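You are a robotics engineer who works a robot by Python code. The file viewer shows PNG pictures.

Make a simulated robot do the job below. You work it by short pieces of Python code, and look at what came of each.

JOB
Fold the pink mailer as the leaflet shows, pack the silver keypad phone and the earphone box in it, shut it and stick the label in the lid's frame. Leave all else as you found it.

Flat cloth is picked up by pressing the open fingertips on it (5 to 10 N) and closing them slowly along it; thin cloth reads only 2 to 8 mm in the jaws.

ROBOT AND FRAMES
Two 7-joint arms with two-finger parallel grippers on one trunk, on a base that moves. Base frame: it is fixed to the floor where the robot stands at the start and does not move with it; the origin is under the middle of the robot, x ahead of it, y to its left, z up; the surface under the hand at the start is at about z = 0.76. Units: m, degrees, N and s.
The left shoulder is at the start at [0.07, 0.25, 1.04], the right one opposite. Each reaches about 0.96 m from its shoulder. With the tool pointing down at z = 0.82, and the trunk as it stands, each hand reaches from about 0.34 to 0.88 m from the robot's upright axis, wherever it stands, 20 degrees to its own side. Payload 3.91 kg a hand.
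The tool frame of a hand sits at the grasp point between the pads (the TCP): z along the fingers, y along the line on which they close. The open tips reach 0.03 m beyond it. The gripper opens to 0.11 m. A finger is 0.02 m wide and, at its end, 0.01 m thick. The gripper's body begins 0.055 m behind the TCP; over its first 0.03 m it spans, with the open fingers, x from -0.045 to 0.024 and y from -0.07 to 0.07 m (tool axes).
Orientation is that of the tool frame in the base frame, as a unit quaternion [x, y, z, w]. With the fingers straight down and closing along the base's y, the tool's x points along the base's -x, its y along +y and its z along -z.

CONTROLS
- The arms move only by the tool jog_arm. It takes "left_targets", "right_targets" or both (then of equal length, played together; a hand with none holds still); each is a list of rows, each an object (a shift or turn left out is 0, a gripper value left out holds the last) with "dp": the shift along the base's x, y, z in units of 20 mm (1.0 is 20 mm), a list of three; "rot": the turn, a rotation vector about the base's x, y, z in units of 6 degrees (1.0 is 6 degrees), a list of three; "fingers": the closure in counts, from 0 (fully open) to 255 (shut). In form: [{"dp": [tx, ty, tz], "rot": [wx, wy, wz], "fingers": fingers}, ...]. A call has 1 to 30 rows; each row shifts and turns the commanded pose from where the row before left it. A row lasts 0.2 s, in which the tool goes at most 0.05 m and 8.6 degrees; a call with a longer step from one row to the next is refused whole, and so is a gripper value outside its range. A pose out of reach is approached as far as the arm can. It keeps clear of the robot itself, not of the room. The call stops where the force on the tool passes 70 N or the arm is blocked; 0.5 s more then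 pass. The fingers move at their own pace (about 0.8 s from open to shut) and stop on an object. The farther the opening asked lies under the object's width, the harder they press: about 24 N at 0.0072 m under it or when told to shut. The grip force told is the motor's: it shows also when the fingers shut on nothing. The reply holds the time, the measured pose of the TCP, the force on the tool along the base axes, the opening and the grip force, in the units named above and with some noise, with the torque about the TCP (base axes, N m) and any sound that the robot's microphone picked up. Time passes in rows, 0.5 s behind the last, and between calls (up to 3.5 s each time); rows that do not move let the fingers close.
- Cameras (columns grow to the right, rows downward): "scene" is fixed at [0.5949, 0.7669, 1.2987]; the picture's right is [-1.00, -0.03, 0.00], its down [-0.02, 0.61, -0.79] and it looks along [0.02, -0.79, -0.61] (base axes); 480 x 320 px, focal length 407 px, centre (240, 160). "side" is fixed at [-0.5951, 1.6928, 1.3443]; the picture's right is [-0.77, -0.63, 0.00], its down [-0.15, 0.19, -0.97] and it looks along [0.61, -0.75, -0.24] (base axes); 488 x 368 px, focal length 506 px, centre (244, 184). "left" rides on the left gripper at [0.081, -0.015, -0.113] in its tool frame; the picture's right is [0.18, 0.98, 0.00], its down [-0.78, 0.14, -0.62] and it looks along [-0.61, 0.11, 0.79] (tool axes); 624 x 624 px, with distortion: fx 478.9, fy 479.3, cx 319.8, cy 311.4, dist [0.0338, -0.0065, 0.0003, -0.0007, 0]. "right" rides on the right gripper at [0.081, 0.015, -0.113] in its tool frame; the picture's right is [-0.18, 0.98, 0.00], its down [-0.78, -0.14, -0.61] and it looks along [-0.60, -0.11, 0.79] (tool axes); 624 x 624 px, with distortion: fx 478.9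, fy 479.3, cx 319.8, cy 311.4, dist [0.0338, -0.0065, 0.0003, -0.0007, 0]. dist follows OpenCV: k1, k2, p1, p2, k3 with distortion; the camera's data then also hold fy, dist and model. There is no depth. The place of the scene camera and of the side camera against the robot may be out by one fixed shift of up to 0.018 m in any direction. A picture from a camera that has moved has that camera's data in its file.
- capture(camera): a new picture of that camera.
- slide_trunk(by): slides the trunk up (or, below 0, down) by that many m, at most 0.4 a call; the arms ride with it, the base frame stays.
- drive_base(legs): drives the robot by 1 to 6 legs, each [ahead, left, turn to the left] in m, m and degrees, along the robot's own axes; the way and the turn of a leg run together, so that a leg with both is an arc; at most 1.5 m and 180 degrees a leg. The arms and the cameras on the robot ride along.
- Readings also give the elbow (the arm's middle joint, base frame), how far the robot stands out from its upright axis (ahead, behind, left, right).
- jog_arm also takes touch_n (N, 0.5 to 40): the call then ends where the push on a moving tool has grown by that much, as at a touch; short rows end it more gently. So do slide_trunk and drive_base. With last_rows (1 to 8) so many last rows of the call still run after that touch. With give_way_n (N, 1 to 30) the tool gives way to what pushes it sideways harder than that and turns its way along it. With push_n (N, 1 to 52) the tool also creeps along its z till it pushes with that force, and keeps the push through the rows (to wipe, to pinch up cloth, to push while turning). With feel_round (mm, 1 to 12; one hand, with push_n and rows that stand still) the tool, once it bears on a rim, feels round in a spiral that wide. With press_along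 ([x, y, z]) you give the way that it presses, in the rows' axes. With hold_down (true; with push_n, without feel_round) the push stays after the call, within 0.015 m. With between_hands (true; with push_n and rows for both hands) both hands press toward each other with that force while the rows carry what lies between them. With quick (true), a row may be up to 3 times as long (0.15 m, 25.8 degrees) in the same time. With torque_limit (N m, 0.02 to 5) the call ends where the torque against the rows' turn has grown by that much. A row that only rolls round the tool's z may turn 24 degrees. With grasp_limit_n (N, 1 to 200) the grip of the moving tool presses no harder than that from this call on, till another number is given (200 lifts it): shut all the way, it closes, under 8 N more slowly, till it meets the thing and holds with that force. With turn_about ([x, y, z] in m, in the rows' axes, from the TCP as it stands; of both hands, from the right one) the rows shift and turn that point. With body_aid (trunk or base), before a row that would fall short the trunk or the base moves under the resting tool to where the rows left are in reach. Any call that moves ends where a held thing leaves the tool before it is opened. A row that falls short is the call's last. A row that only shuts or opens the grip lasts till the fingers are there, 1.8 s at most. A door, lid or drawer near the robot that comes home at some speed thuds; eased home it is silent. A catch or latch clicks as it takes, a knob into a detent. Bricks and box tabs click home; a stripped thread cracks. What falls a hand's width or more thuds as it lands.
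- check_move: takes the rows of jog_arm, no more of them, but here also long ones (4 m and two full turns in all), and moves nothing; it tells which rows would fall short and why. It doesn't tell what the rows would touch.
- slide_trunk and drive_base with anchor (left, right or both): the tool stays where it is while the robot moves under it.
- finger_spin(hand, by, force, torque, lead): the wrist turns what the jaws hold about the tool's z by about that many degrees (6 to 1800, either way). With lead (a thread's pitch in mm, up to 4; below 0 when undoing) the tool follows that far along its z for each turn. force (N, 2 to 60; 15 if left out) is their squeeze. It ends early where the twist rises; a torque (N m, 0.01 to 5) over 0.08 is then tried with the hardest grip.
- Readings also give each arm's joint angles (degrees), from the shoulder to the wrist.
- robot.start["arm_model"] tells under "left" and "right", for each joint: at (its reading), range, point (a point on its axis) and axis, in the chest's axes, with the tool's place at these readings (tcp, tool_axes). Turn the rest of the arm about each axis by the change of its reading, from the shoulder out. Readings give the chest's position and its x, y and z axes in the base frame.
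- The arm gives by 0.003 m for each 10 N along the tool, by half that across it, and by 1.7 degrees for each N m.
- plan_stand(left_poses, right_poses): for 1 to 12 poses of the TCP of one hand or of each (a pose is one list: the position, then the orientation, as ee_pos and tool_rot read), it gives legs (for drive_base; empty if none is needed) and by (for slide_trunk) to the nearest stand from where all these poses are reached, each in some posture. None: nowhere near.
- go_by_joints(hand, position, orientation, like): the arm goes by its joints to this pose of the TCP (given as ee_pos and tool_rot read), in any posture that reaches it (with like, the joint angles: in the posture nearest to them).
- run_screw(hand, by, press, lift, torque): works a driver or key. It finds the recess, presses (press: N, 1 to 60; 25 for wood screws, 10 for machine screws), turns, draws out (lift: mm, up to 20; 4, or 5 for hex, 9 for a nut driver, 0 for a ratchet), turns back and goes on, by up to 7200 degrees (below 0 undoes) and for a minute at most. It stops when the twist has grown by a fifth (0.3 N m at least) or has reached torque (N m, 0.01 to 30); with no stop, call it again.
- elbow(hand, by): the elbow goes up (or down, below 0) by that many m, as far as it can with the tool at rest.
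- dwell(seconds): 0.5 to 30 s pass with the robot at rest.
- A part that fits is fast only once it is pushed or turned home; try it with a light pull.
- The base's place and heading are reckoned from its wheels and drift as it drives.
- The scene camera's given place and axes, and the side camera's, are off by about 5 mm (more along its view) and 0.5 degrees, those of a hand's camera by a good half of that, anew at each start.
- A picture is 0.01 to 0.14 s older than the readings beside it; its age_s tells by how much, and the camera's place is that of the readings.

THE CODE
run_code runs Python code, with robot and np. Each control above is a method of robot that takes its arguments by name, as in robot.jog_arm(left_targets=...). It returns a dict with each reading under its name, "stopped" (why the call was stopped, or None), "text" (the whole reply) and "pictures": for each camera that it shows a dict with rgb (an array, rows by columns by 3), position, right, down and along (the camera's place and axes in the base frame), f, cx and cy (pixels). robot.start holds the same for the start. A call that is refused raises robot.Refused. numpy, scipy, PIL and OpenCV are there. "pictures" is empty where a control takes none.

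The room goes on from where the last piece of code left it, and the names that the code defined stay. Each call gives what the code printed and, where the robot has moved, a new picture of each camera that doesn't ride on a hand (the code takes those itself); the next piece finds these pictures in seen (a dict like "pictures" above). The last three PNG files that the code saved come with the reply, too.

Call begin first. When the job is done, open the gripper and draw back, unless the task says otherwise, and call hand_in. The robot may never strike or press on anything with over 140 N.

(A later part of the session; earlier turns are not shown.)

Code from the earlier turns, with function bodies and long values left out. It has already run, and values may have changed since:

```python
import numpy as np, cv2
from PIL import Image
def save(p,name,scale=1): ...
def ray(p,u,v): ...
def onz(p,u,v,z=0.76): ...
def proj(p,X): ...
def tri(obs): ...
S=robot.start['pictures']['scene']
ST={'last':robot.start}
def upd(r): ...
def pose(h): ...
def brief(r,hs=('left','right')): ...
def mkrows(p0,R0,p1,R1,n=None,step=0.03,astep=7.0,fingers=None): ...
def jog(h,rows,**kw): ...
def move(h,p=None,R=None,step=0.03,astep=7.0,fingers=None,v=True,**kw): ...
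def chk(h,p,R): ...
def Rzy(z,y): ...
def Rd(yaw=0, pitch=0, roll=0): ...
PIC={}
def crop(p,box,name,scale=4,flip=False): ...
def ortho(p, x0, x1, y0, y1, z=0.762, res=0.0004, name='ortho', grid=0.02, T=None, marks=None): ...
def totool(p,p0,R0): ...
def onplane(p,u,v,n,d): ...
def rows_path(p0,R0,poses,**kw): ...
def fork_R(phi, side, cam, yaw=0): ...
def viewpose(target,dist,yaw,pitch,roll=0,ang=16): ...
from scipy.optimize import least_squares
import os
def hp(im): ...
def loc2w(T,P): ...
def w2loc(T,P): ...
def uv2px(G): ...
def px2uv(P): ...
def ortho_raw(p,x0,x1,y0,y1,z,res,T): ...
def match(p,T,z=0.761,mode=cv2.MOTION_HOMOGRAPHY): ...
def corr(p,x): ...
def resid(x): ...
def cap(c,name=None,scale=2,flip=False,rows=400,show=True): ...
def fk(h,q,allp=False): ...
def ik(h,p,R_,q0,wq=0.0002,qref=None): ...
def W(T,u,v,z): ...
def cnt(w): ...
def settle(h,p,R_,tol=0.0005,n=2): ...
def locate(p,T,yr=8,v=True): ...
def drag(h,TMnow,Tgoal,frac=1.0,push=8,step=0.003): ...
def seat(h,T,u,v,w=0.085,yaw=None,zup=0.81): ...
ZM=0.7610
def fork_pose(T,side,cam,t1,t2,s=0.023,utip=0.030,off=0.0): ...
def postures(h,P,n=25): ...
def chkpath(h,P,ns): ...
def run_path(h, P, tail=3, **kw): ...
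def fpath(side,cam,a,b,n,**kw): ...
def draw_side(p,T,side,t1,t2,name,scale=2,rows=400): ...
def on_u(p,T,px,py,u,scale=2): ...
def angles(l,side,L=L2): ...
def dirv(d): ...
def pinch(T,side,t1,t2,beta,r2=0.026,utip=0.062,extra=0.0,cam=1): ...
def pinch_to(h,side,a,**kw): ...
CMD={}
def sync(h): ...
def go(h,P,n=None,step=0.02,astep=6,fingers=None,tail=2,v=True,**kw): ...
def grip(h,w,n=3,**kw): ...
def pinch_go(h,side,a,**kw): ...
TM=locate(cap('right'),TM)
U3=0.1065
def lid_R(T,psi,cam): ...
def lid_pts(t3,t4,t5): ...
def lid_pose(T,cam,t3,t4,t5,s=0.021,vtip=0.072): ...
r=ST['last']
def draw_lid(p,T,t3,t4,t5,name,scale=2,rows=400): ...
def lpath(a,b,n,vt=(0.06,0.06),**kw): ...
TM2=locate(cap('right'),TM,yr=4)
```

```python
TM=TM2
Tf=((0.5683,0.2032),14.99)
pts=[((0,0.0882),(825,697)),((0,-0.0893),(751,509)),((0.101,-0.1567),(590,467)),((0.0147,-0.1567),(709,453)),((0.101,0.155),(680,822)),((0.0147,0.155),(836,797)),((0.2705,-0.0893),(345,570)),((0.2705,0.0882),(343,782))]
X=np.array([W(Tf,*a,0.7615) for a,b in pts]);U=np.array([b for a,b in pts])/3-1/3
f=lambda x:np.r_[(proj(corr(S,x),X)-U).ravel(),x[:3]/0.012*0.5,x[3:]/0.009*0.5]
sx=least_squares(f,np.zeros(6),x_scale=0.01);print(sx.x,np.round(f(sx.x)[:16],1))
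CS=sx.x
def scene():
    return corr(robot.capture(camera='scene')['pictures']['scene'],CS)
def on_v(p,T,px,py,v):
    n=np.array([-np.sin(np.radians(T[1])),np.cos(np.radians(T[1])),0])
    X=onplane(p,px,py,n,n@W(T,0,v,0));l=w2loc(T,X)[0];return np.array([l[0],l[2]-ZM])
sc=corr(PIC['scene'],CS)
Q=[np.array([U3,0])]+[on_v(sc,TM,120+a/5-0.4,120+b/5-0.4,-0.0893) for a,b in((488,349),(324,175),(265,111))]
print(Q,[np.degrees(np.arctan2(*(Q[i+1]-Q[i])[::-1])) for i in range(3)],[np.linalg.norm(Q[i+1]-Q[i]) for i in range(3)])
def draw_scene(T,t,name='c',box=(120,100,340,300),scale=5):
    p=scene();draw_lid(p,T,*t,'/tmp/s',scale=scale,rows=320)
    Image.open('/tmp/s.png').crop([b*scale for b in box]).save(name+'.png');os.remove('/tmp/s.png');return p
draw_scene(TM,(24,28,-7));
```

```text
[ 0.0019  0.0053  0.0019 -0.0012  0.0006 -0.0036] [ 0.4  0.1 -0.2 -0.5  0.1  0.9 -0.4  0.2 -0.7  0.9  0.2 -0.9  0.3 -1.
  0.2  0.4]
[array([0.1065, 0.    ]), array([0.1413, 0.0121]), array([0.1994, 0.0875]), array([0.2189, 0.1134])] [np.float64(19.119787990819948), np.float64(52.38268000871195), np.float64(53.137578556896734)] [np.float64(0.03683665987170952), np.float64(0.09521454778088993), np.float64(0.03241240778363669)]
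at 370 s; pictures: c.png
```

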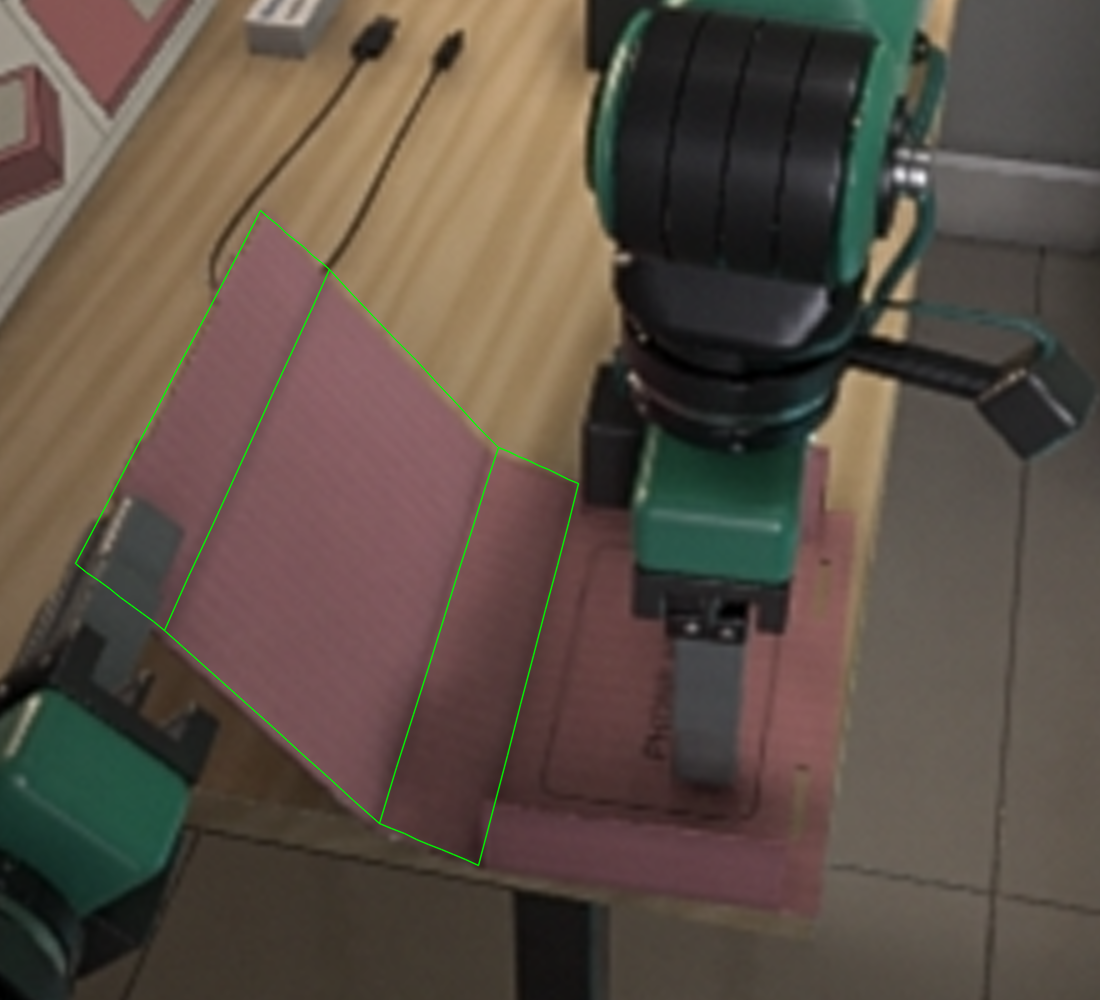

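```python
q=PIC['left'];p,R_=pose('left')
e=on_v(q,TM,650/2,510/2,0.088);print('edge',e,lid_pts(21,32,0)[3],w2loc(TM,p)[0]-[0,0,ZM])
CMD['left']=(p,R_)
SS=0.024;VT=0.061
go('left',lid_pose(TM,1,22,31,0,s=SS,vtip=VT),n=4,tail=3)
r=jog('left',[{'fingers':255},{},{},{}],grasp_limit_n=7);brief(r,['left'])
go('left',lpath((22,31,0),(55,24,0),16,vt=(VT,VT),s=SS),n=1,tail=4)
draw_scene(TM,(55,24,0),'a')
go('left',lpath((55,24,0),(78,18,0),12,vt=(VT,VT),s=SS),n=1,tail=4)
draw_scene(TM,(78,18,0));brief(ST['last'],['right'])
```

```text
edge [0.2172 0.1157] [0.2165 0.116 ] [0.2108 0.0929 0.107 ]
t=371.8 stopped=None
 left: p=[0.7469, 0.366, 0.8694] z=[-0.143 -0.99   0.001] y=[-0.795  0.115  0.596] F=[1.0, 1.0, -0.1] T=[0.05, 0.03, 0.07] w=0.0046 g=0.4
 left joints allow a turn about the tool's z of: [140.0, -270.0]
  off by [ 0.6  2.1 -1. ] [-0.1 -0.4 -0.3] meanF [0.19, 1.23, -1.23]
t=372.9 stopped=None
 left: p=[0.7469, 0.366, 0.8694] z=[-0.139 -0.99  -0.   ] y=[-0.795  0.111  0.596] F=[0.8, 1.0, 0.0] T=[0.01, -0.08, 0.02] w=0.0019 g=7.8
 left joints allow a turn about the tool's z of: [140.0, -270.0]
t=377.6 stopped=None
 left: p=[0.6841, 0.3749, 0.9075] z=[-0.136 -0.991  0.003] y=[-0.973  0.134  0.187] F=[0.5, 1.1, -4.6] T=[0.13, -0.05, 0.03] w=0.0019 g=7.3
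 left joints allow a turn about the tool's z of: [120.0, -290.0]
  off by [-1.   2.4 -0.1] [-0.2 -0.2  0.1] meanF [0.19, 0.91, -4.3]
t=380.9 stopped=None
 left: p=[0.637, 0.381, 0.9149] z=[-0.136 -0.991  0.003] y=[-0.985  0.135 -0.106] F=[1.2, 3.3, -4.2] T=[0.1, -0.08, -0.04] w=0.0019 g=8.0
 left joints allow a turn about the tool's z of: [110.0, -310.0]
  off by [-0.4  1.9  0.3] [-0.2 -0.1  0.1] meanF [2.13, 3.5, -4.48]
t=380.9 stopped=None
 right: p=[0.5647, 0.2972, 0.7933] z=[-0.002  0.    -1.   ] y=[ 0.128  0.992 -0.   ] F=[-2.9, -1.8, 11.8] T=[0.2, -0.09, -0.1] w=0.0691 g=0.0
 left joints allow a turn about the tool's z of: [110.0, -310.0]
at 381 s; pictures: scene, side, a.png, c.png
```

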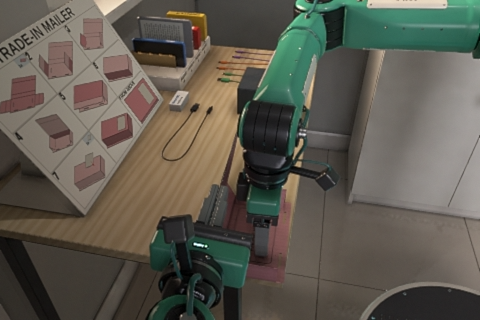

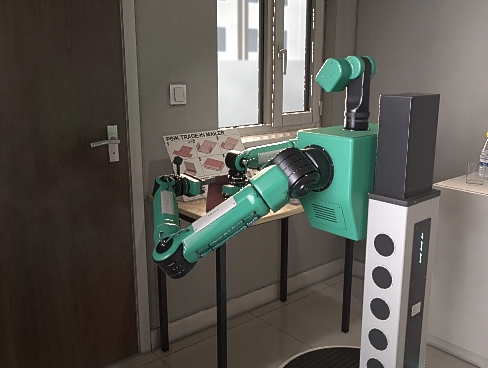

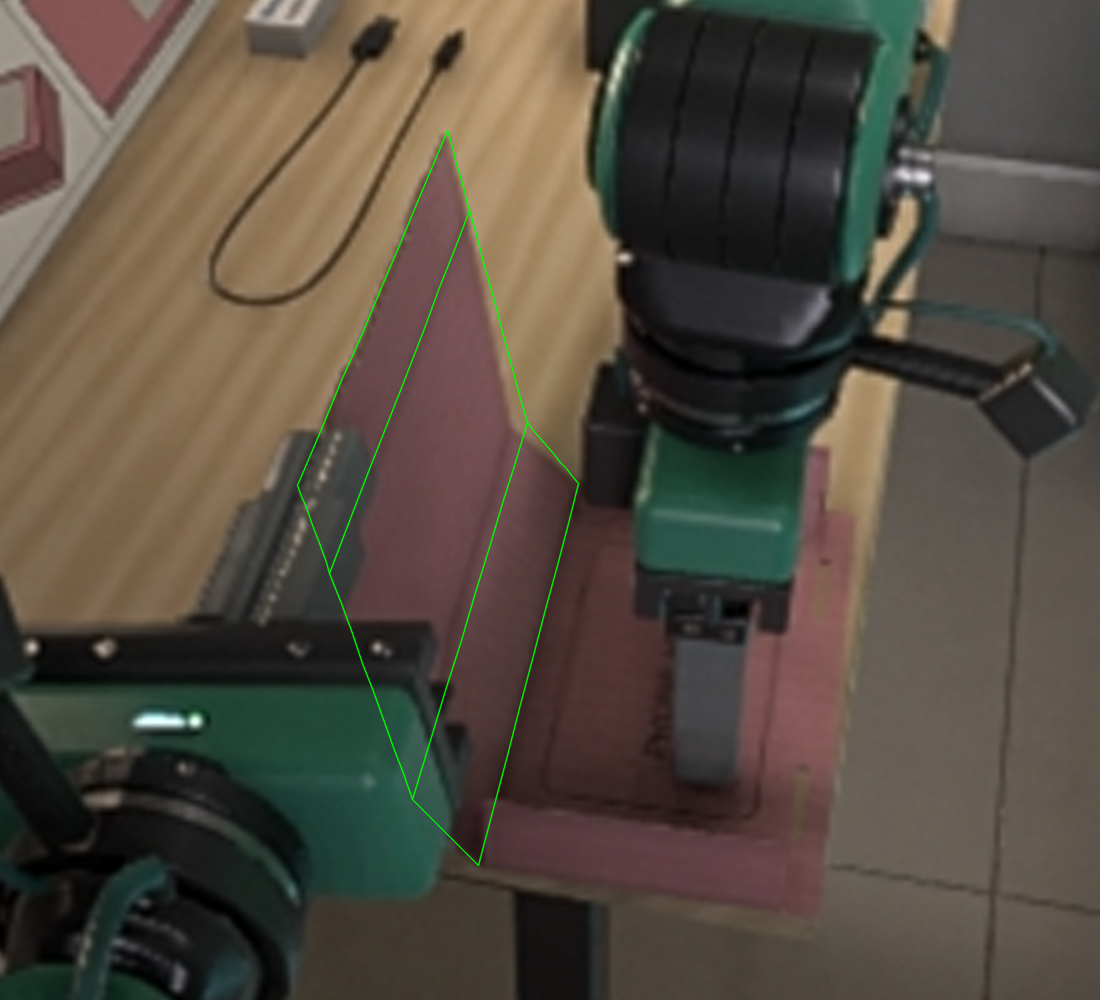

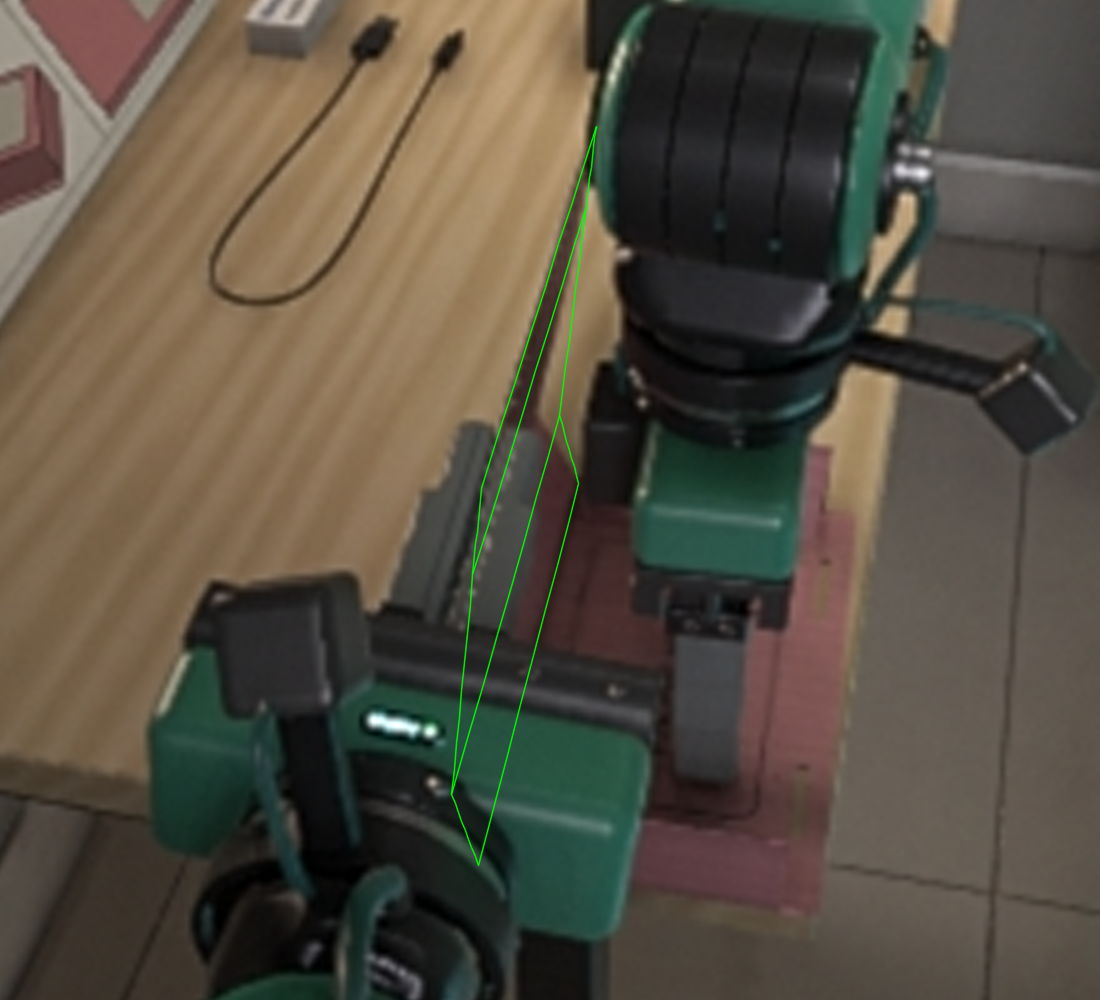

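```python
draw_lid(cap('left'),TM,78,18,0,'left')
TM2=locate(cap('right'),TM,yr=3)
crop(cap('side',show=False),(160,150,300,250),'c',8)
```

```text
mailer [0.5264 0.3046] -7.89 table frame [ 0.0038 -0.0796] score 0.49 0.6
at 381 s; pictures: left.png, right.png, c.png
```

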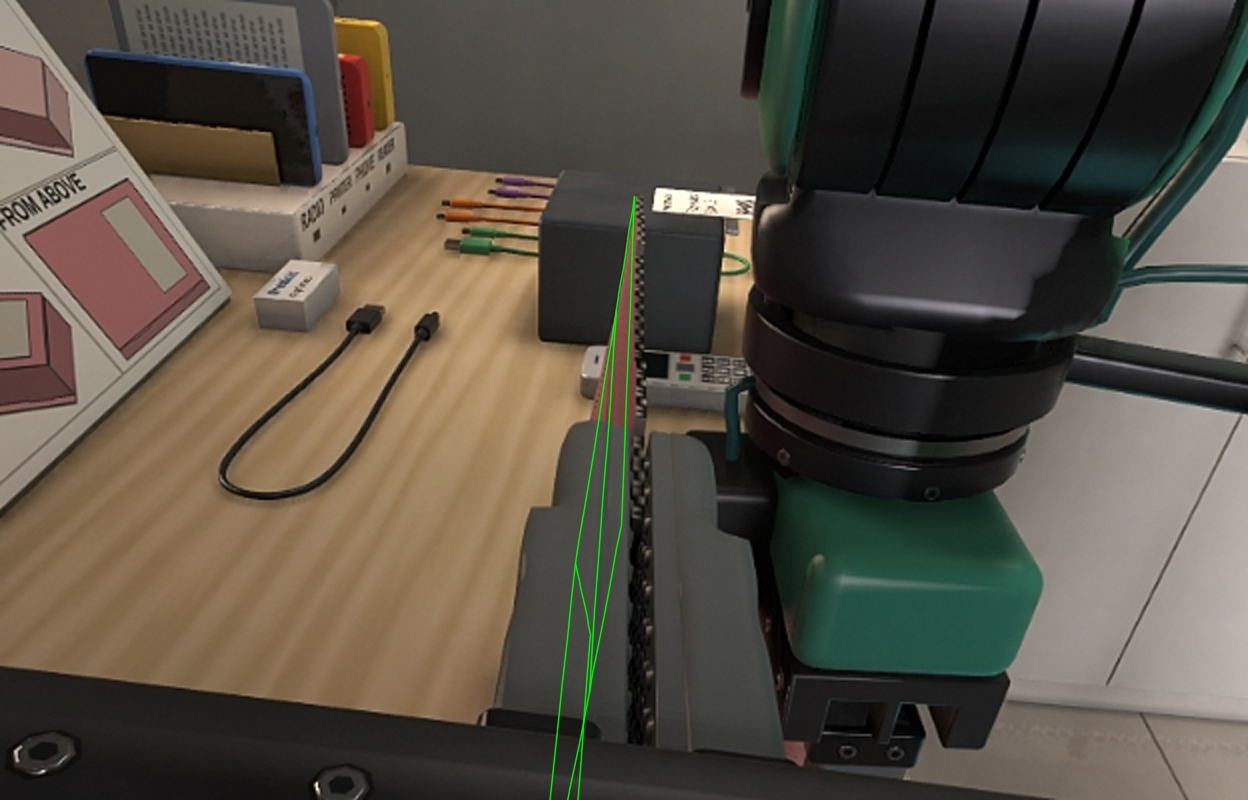

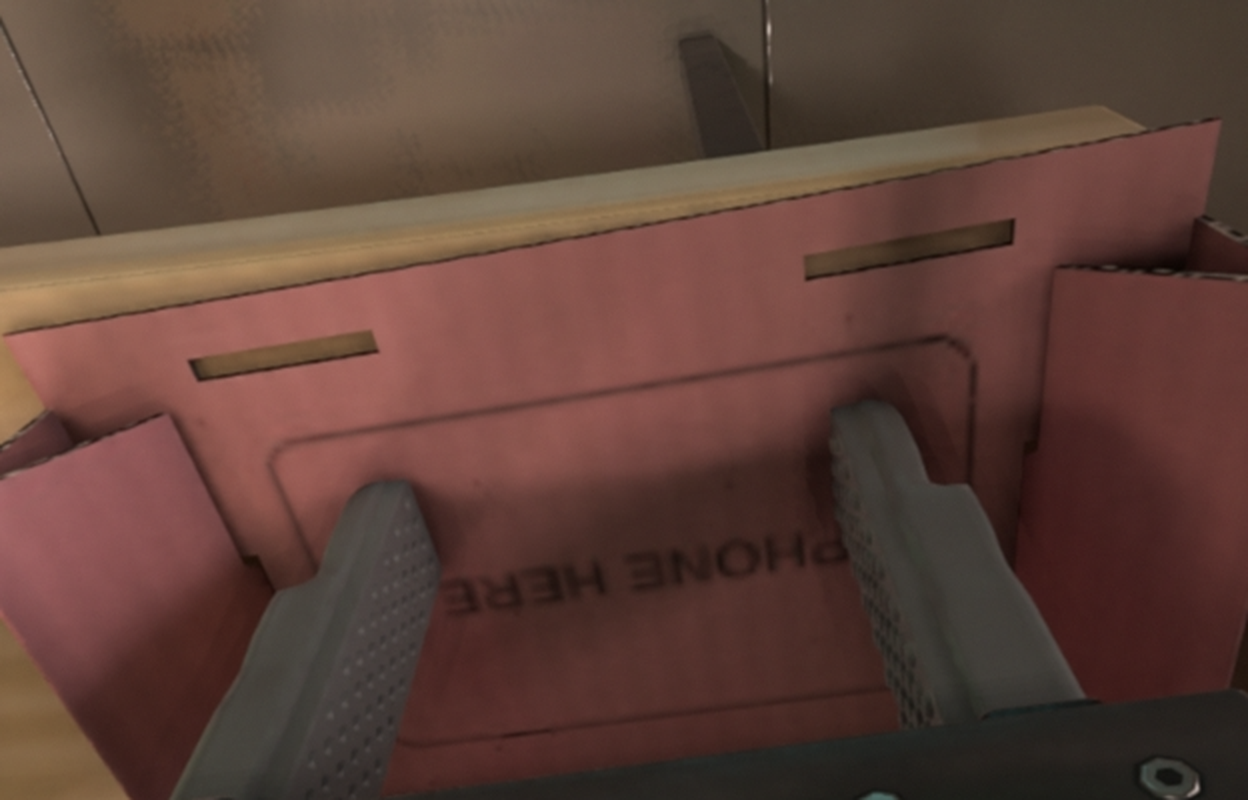

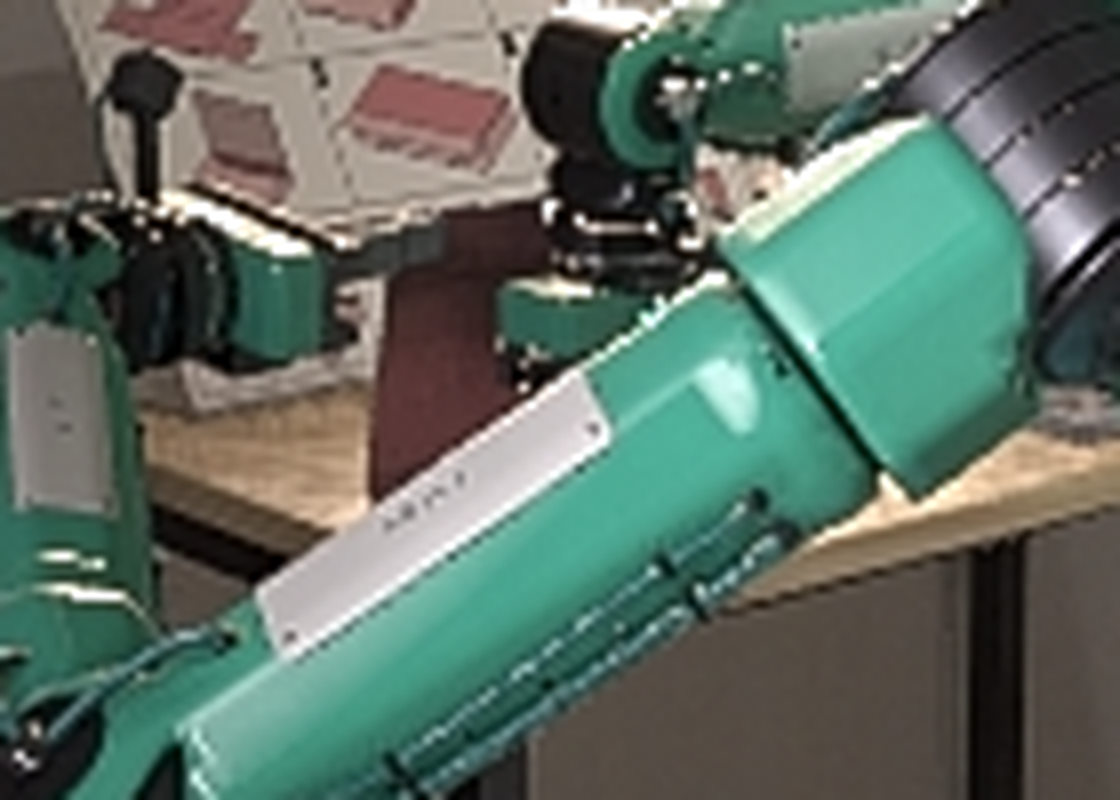

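```python
sc=scene();a=on_v(sc,TM,120+537/5-0.4,100+412/5-0.4,-0.0893);print(a,np.degrees(np.arctan2(a[1],a[0]-U3)))
go('left',lpath((78,18,0),(55,36,0),8,vt=(VT,VT),s=SS),n=1,tail=5)
go('left',lpath((55,36,0),(42,36,50),16,vt=(VT,VT),s=SS),n=1,tail=5)
draw_scene(TM,(42,36,50),'a')
go('left',lpath((42,36,50),(40,36,100),16,vt=(VT,VT),s=SS),n=1,tail=5)
draw_scene(TM,(40,36,100));draw_lid(cap('left'),TM,40,36,100,'left')
```

```text
[0.122  0.0336] 65.28541005388466
t=383.6 stopped=None
 left: p=[0.6601, 0.3773, 0.9127] z=[-0.137 -0.991  0.009] y=[-0.99   0.137 -0.024] F=[1.1, 0.7, 3.7] T=[0.1, -0.04, 0.0] w=0.0017 g=7.5
 left joints allow a turn about the tool's z of: [110.0, -310.0]
  off by [-0.1  1.4  2.9] [-0.6 -0.3  0.1] meanF [0.52, 1.38, 3.58]
t=387.9 stopped=None
 left: p=[0.6733, 0.3759, 0.8992] z=[-0.146 -0.989  0.006] y=[-0.777  0.11  -0.62 ] F=[0.7, 0.6, 5.0] T=[-0.03, 0.03, -0.02] w=0.0015 g=7.7
 left joints allow a turn about the tool's z of: [70.0, -340.0]
  off by [-0.   1.8  1.7] [-0.4 -0.3 -0.5] meanF [0.51, 1.76, 3.43]
t=392.2 stopped=None
 left: p=[0.6678, 0.3777, 0.881] z=[-0.14  -0.99   0.002] y=[-0.069  0.008 -0.998] F=[1.6, 1.5, 2.2] T=[-0.03, 0.01, 0.02] w=0.0015 g=8.3
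 left joints allow a turn about the tool's z of: [20.0, -360.0]
  off by [-0.5  2.9  2.4] [-0.1 -0.  -0.1] meanF [0.08, 1.94, 2.38]
at 392 s; pictures: scene, side, a.png, c.png, left.png
```

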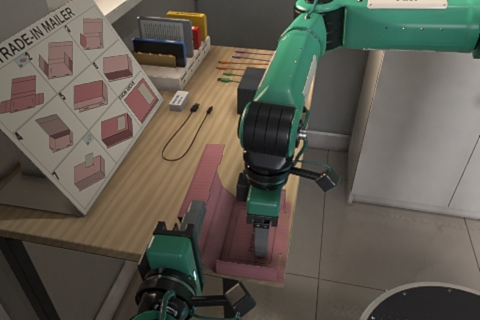

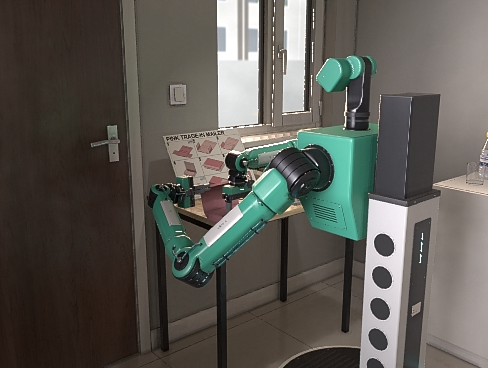

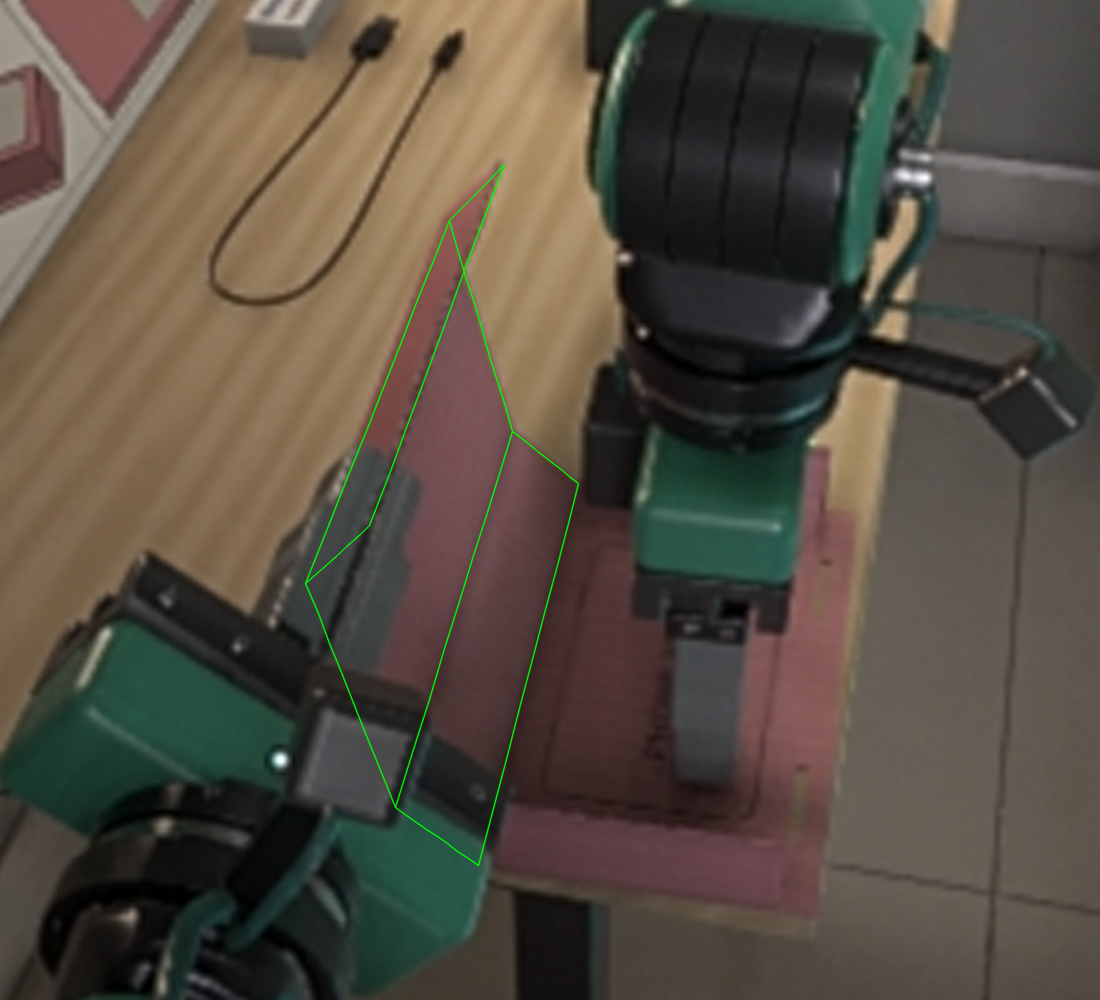

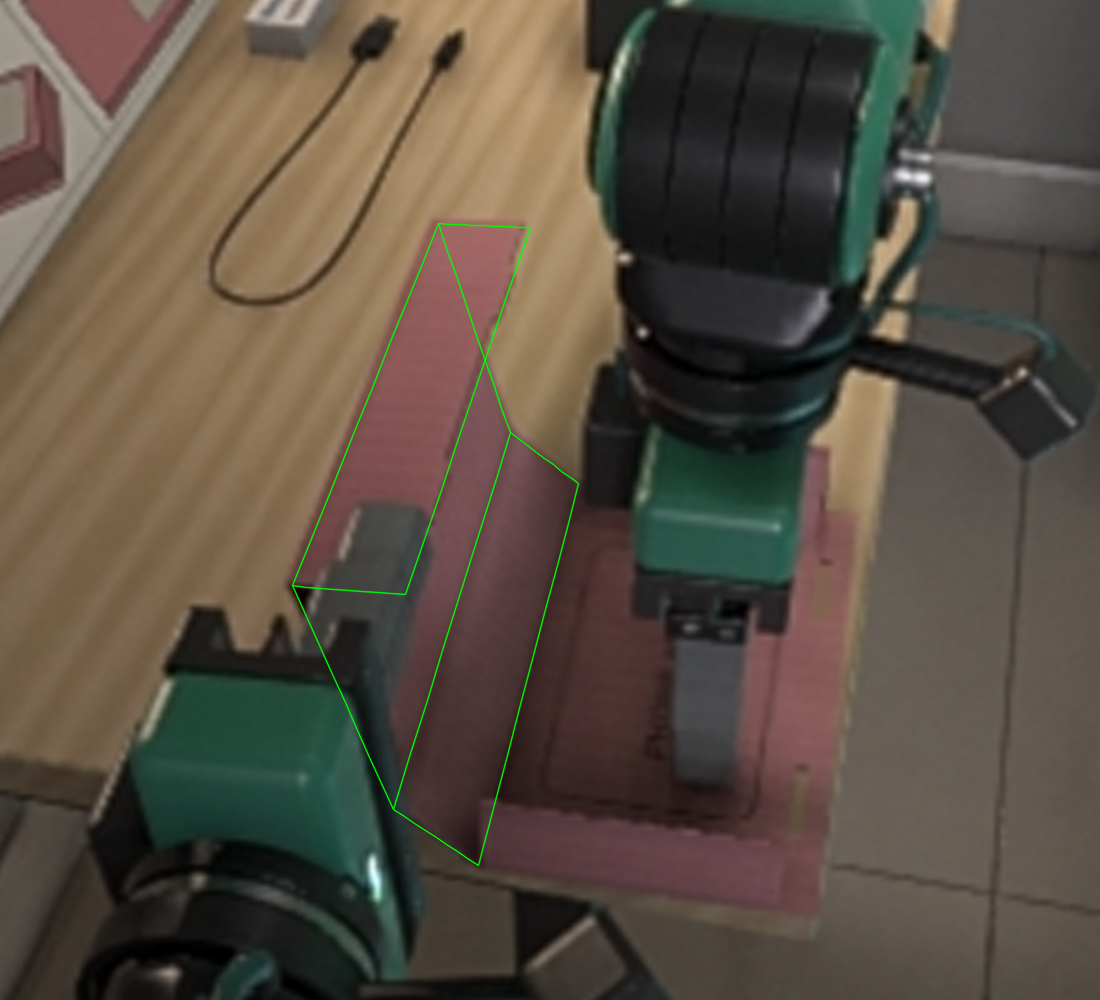

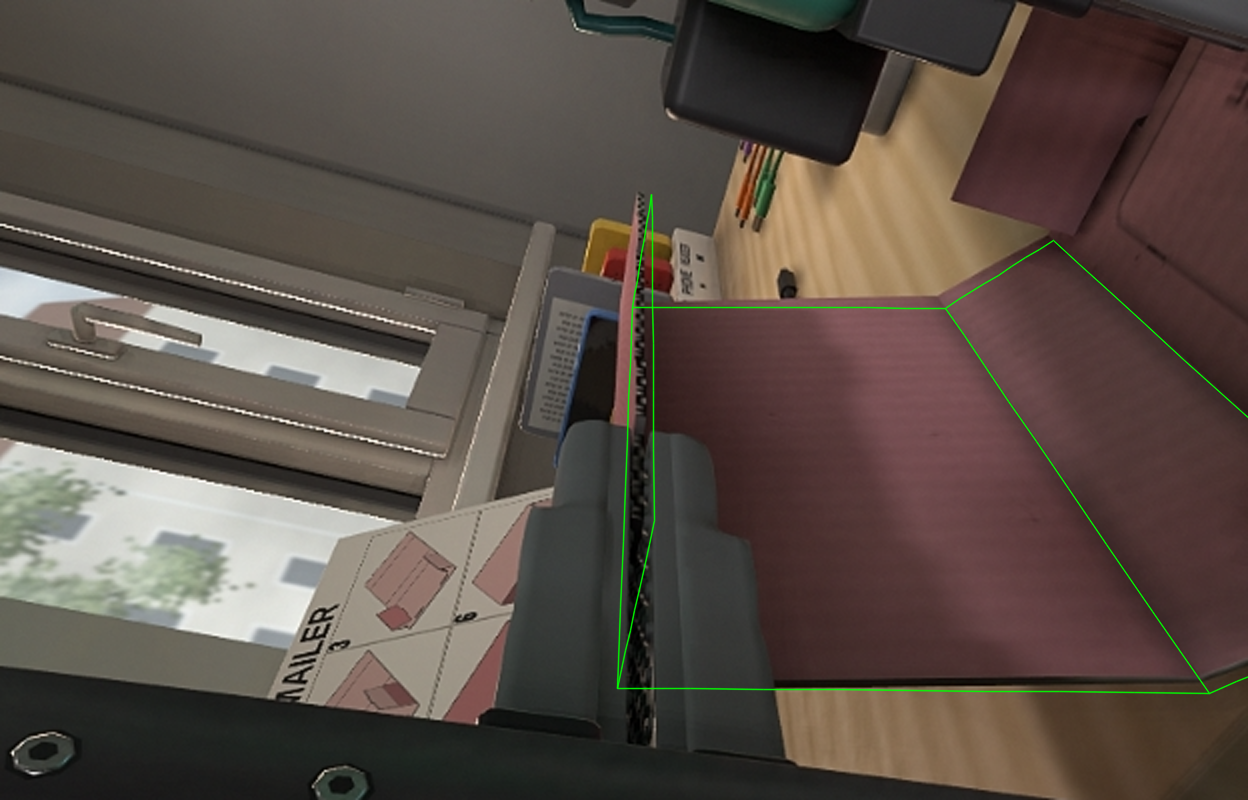

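```python
def wrench(h,n=12):
    F=[];T=[]
    for i in range(n):
        r=upd(robot.jog_arm(**{h+'_targets':[{}]}));F.append(r[h+'_contact_force']);T.append(r[h+'_torque'])
    return np.mean(F,0),np.mean(T,0)
F1,Tq1=wrench('left');pw=pose('left')[0]
r=jog('left',[{'fingers':cnt(0.008)},{},{}],grasp_limit_n=200)
eu=W(TM,1,0,0)-W(TM,0,0,0);ev=W(TM,0,1,0)-W(TM,0,0,0)
# ease the fork towards the free state, then slide it out
go('left',lpath((40,36,100),(36,20,75),8,vt=(VT,VT),s=SS),n=1,fingers=cnt(0.03),v=False)
go('left',(CMD['left'][0]+ev*0.05,None),step=0.008,v=False)
go('left',lid_pose(TM,1,40,36,100,s=SS,vtip=0.115),v=False)
F0,Tq0=wrench('left')
def moments(F,Tq,pw,t):
    out=[]
    for a in lid_pts(*t)[:3]:
        hp_=W(TM,a[0],0,ZM+a[1]);out.append((np.cross(pw-hp_,-F)-Tq)@(-ev))
    return np.round(out,3)
print(F1,Tq1,F0,Tq0,moments(F1-F0,Tq1-Tq0,pw,(40,36,100)))
draw_scene(TM,(33,5,66));cap('left');
```

```text
[0.6583 1.425  2.2333] [ 0.      0.0117 -0.0142] [0.0583 0.0667 0.15  ] [-0.0025 -0.0025  0.0042] [0.012 0.057 0.068]
at 408 s; pictures: scene, side, c.png, left.png
```

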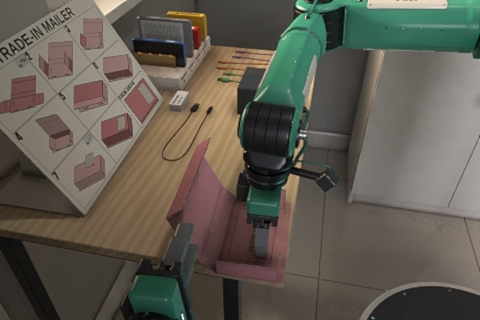

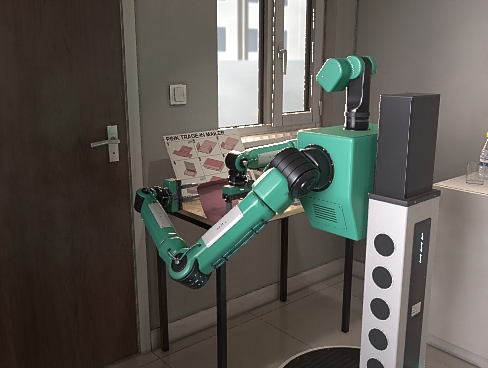

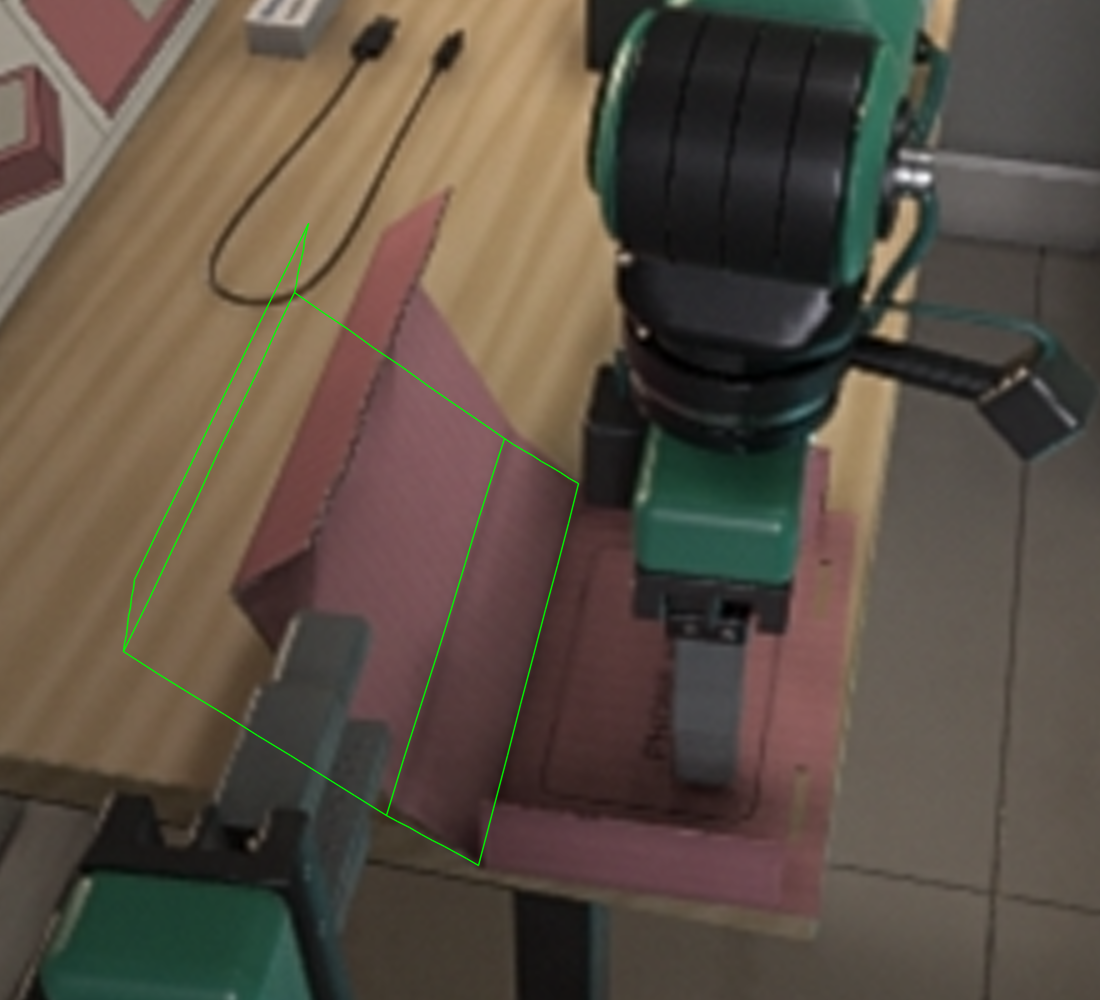

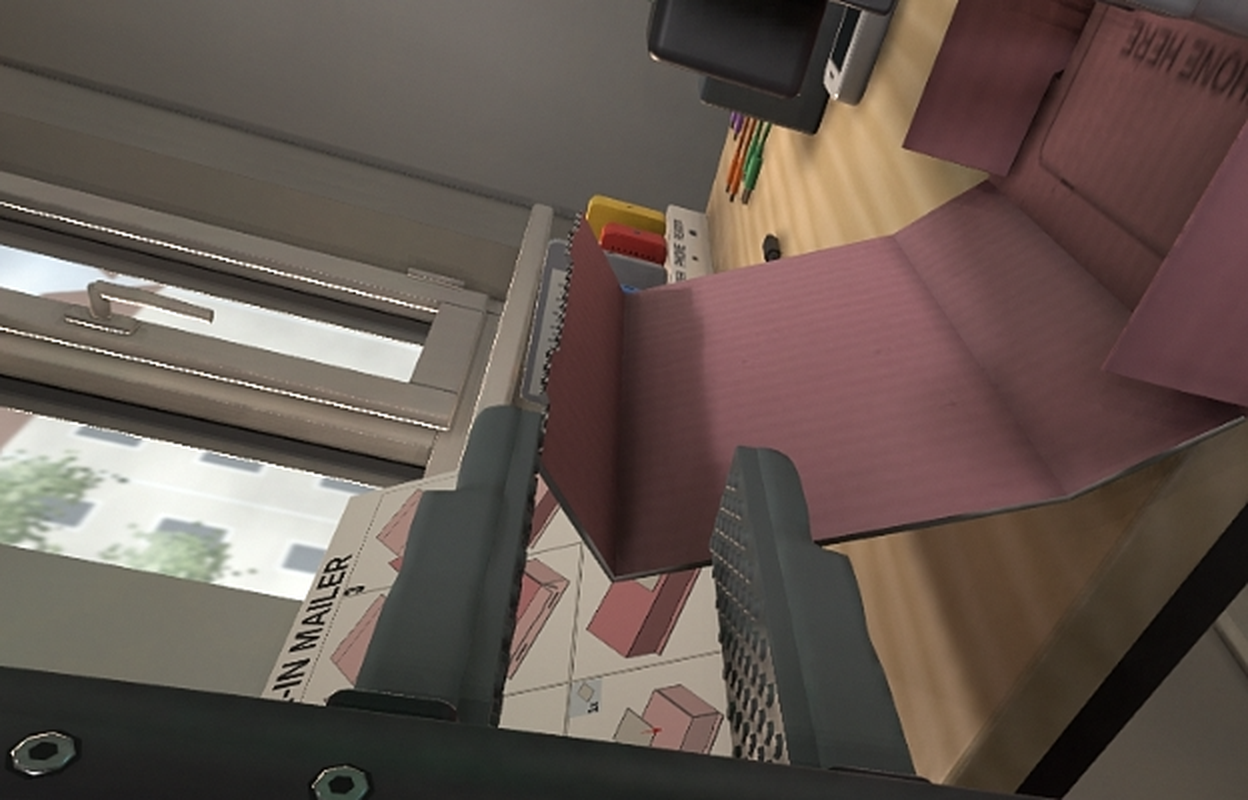

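```python
def chain(p,T,px,v=0.088,scale=2):
    Q=[on_v(p,T,a/scale-0.25,b/scale-0.25,v) for a,b in px]
    an=np.unwrap([np.arctan2(*(Q[i+1]-Q[i])[::-1]) for i in range(len(Q)-1)])
    print(np.round(Q,4).tolist(),'abs',np.round(np.degrees(an),1),'len',np.round([np.linalg.norm(Q[i+1]-Q[i]) for i in range(len(Q)-1)],4));return Q
chain(PIC['left'],TM,[(1244,418),(1066,496),(613,578),(541,468)])
chain(PIC['left'],TM,[(990,182),(893,236),(622,292),(582,213)],v=-0.0893)
go('left',(W(TM,0.13,0.22,0.90),lid_R(TM,110,1)),v=False)
sync('right')
go('right',(CMD['right'][0]+[0,0,0.012],None),step=0.003,v=False)
go('right',(CMD['right'][0]+[0,0,0.10]-eu*0.02,None),v=False)
p,R_=viewpose([0.55,-0.06,0.77],0.28,-10.4,-5)
go('right',(p,R_),fingers=0,tail=5,step=0.03)
cap('right','ph1');
```

```text
[[0.1058, 0.0024], [0.1296, 0.0264], [0.1726, 0.1117], [0.1497, 0.1321]] abs [ 45.2  63.3 138.5] len [0.0338 0.0956 0.0306]
[[0.1058, 0.0014], [0.1298, 0.0259], [0.1718, 0.1133], [0.1489, 0.133]] abs [ 45.6  64.3 139.3] len [0.0343 0.097  0.0302]
t=417.7 stopped=None
 right: p=[0.5435, -0.0582, 0.9129] z=[-0.091  0.012 -0.996] y=[ 0.177  0.984 -0.004] F=[0.7, -0.2, -0.3] T=[-0.01, 0.0, -0.02] w=0.1096 g=0.0
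 right joints allow a turn about the tool's z of: [300.0, -40.0]
  off by [-0.3  0.7 -6.6] [-0.2  0.3  0.2] meanF [-0.04, -0.17, -0.04]
at 418 s; pictures: scene, side, ph1.png
```

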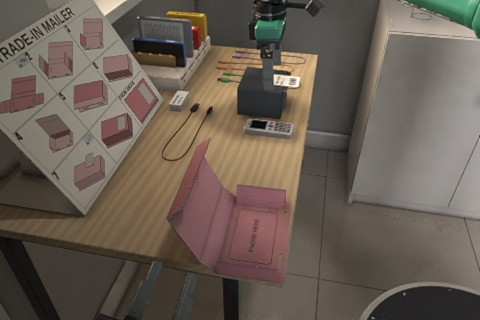

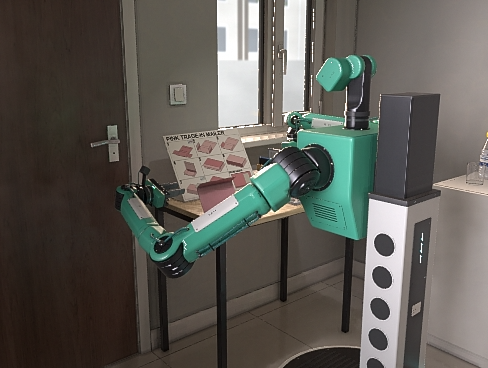

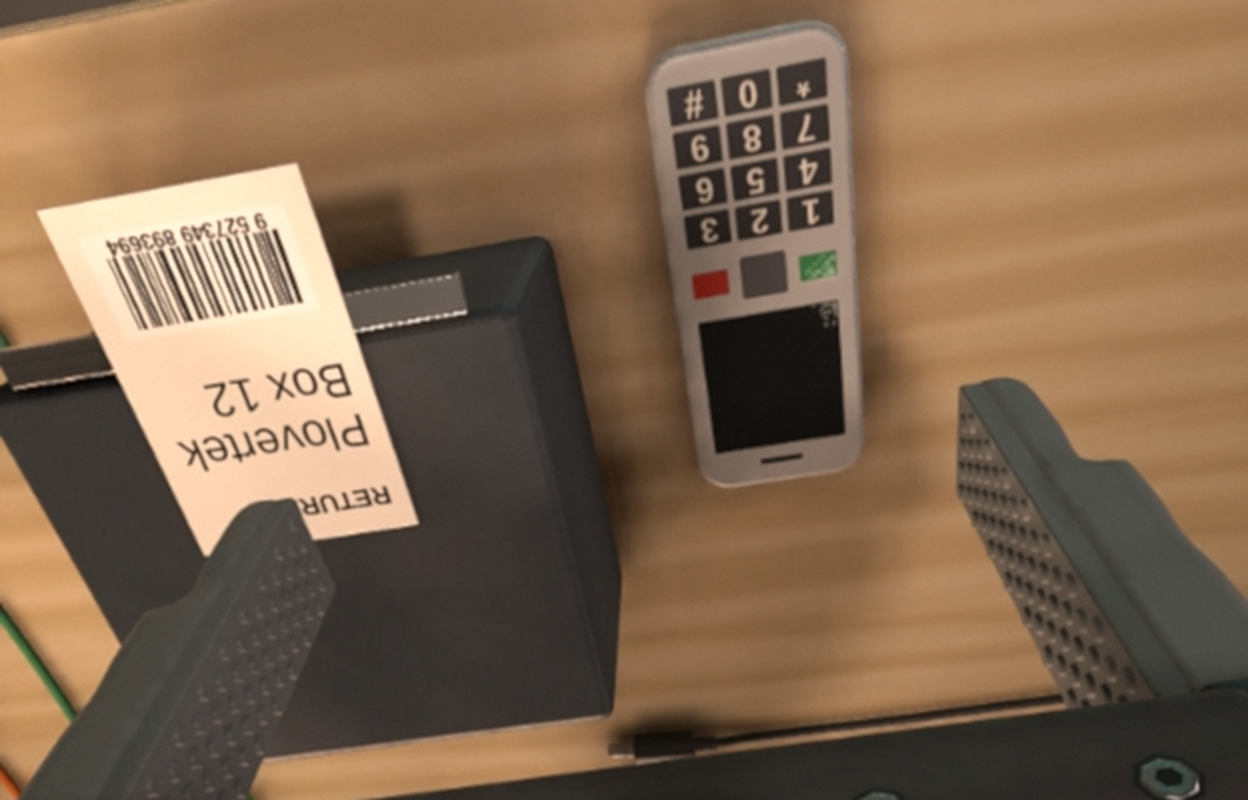

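```python
sync('right')
p,R_=viewpose([0.53,-0.11,0.79],0.27,-10.4,28)
go('right',(p,R_),tail=5,step=0.03)
cap('right','ph2');
p,R_=viewpose([0.78,-0.15,0.77],0.26,-10.4,-3)
go('right',[(np.array([0.62,-0.12,0.95]),Rd(-10.4,10)),(p,R_)],tail=5,step=0.03)
cap('right','eb1');
p,R_=viewpose([0.78,-0.15,0.77],0.28,-10.4,25)
go('right',(p,R_),tail=5,step=0.03)
cap('right','eb2');
```

```text
t=421.1 stopped=None
 right: p=[0.4515, -0.0984, 0.9069] z=[ 0.464 -0.084 -0.882] y=[0.184 0.983 0.003] F=[0.0, 0.0, -0.5] T=[0.01, 0.01, 0.02] w=0.1096 g=0.1
 right joints allow a turn about the tool's z of: [290.0, -50.0]
  off by [-0.6 -2.7  1.5] [ 0.1 -0.1 -0.2] meanF [0.03, 0.19, 0.07]
t=425.2 stopped=None
 right: p=[0.7756, -0.151, 0.9021] z=[-0.045  0.01  -0.999] y=[0.183 0.983 0.002] F=[0.1, 0.3, -0.4] T=[-0.01, -0.02, 0.03] w=0.1096 g=0.0
 right joints allow a turn about the tool's z of: [340.0, 0.0]
  off by [ 0.9 -2.   1.9] [ 0.  -0.4 -0.2] meanF [0.21, -0.26, -0.2]
t=427.3 stopped=None
 right: p=[0.7, -0.1388, 0.8977] z=[ 0.417 -0.073 -0.906] y=[0.179 0.984 0.003] F=[0.9, 0.2, -0.2] T=[-0.03, -0.02, 0.01] w=0.1096 g=0.2
 right joints allow a turn about the tool's z of: [320.0, -30.0]
  off by [-1.1 -3.3  1.4] [ 0.2 -0.1  0.1] meanF [0.2, 0.0, 0.18]
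at 427 s; pictures: scene, side, ph2.png, eb1.png, eb2.png
```

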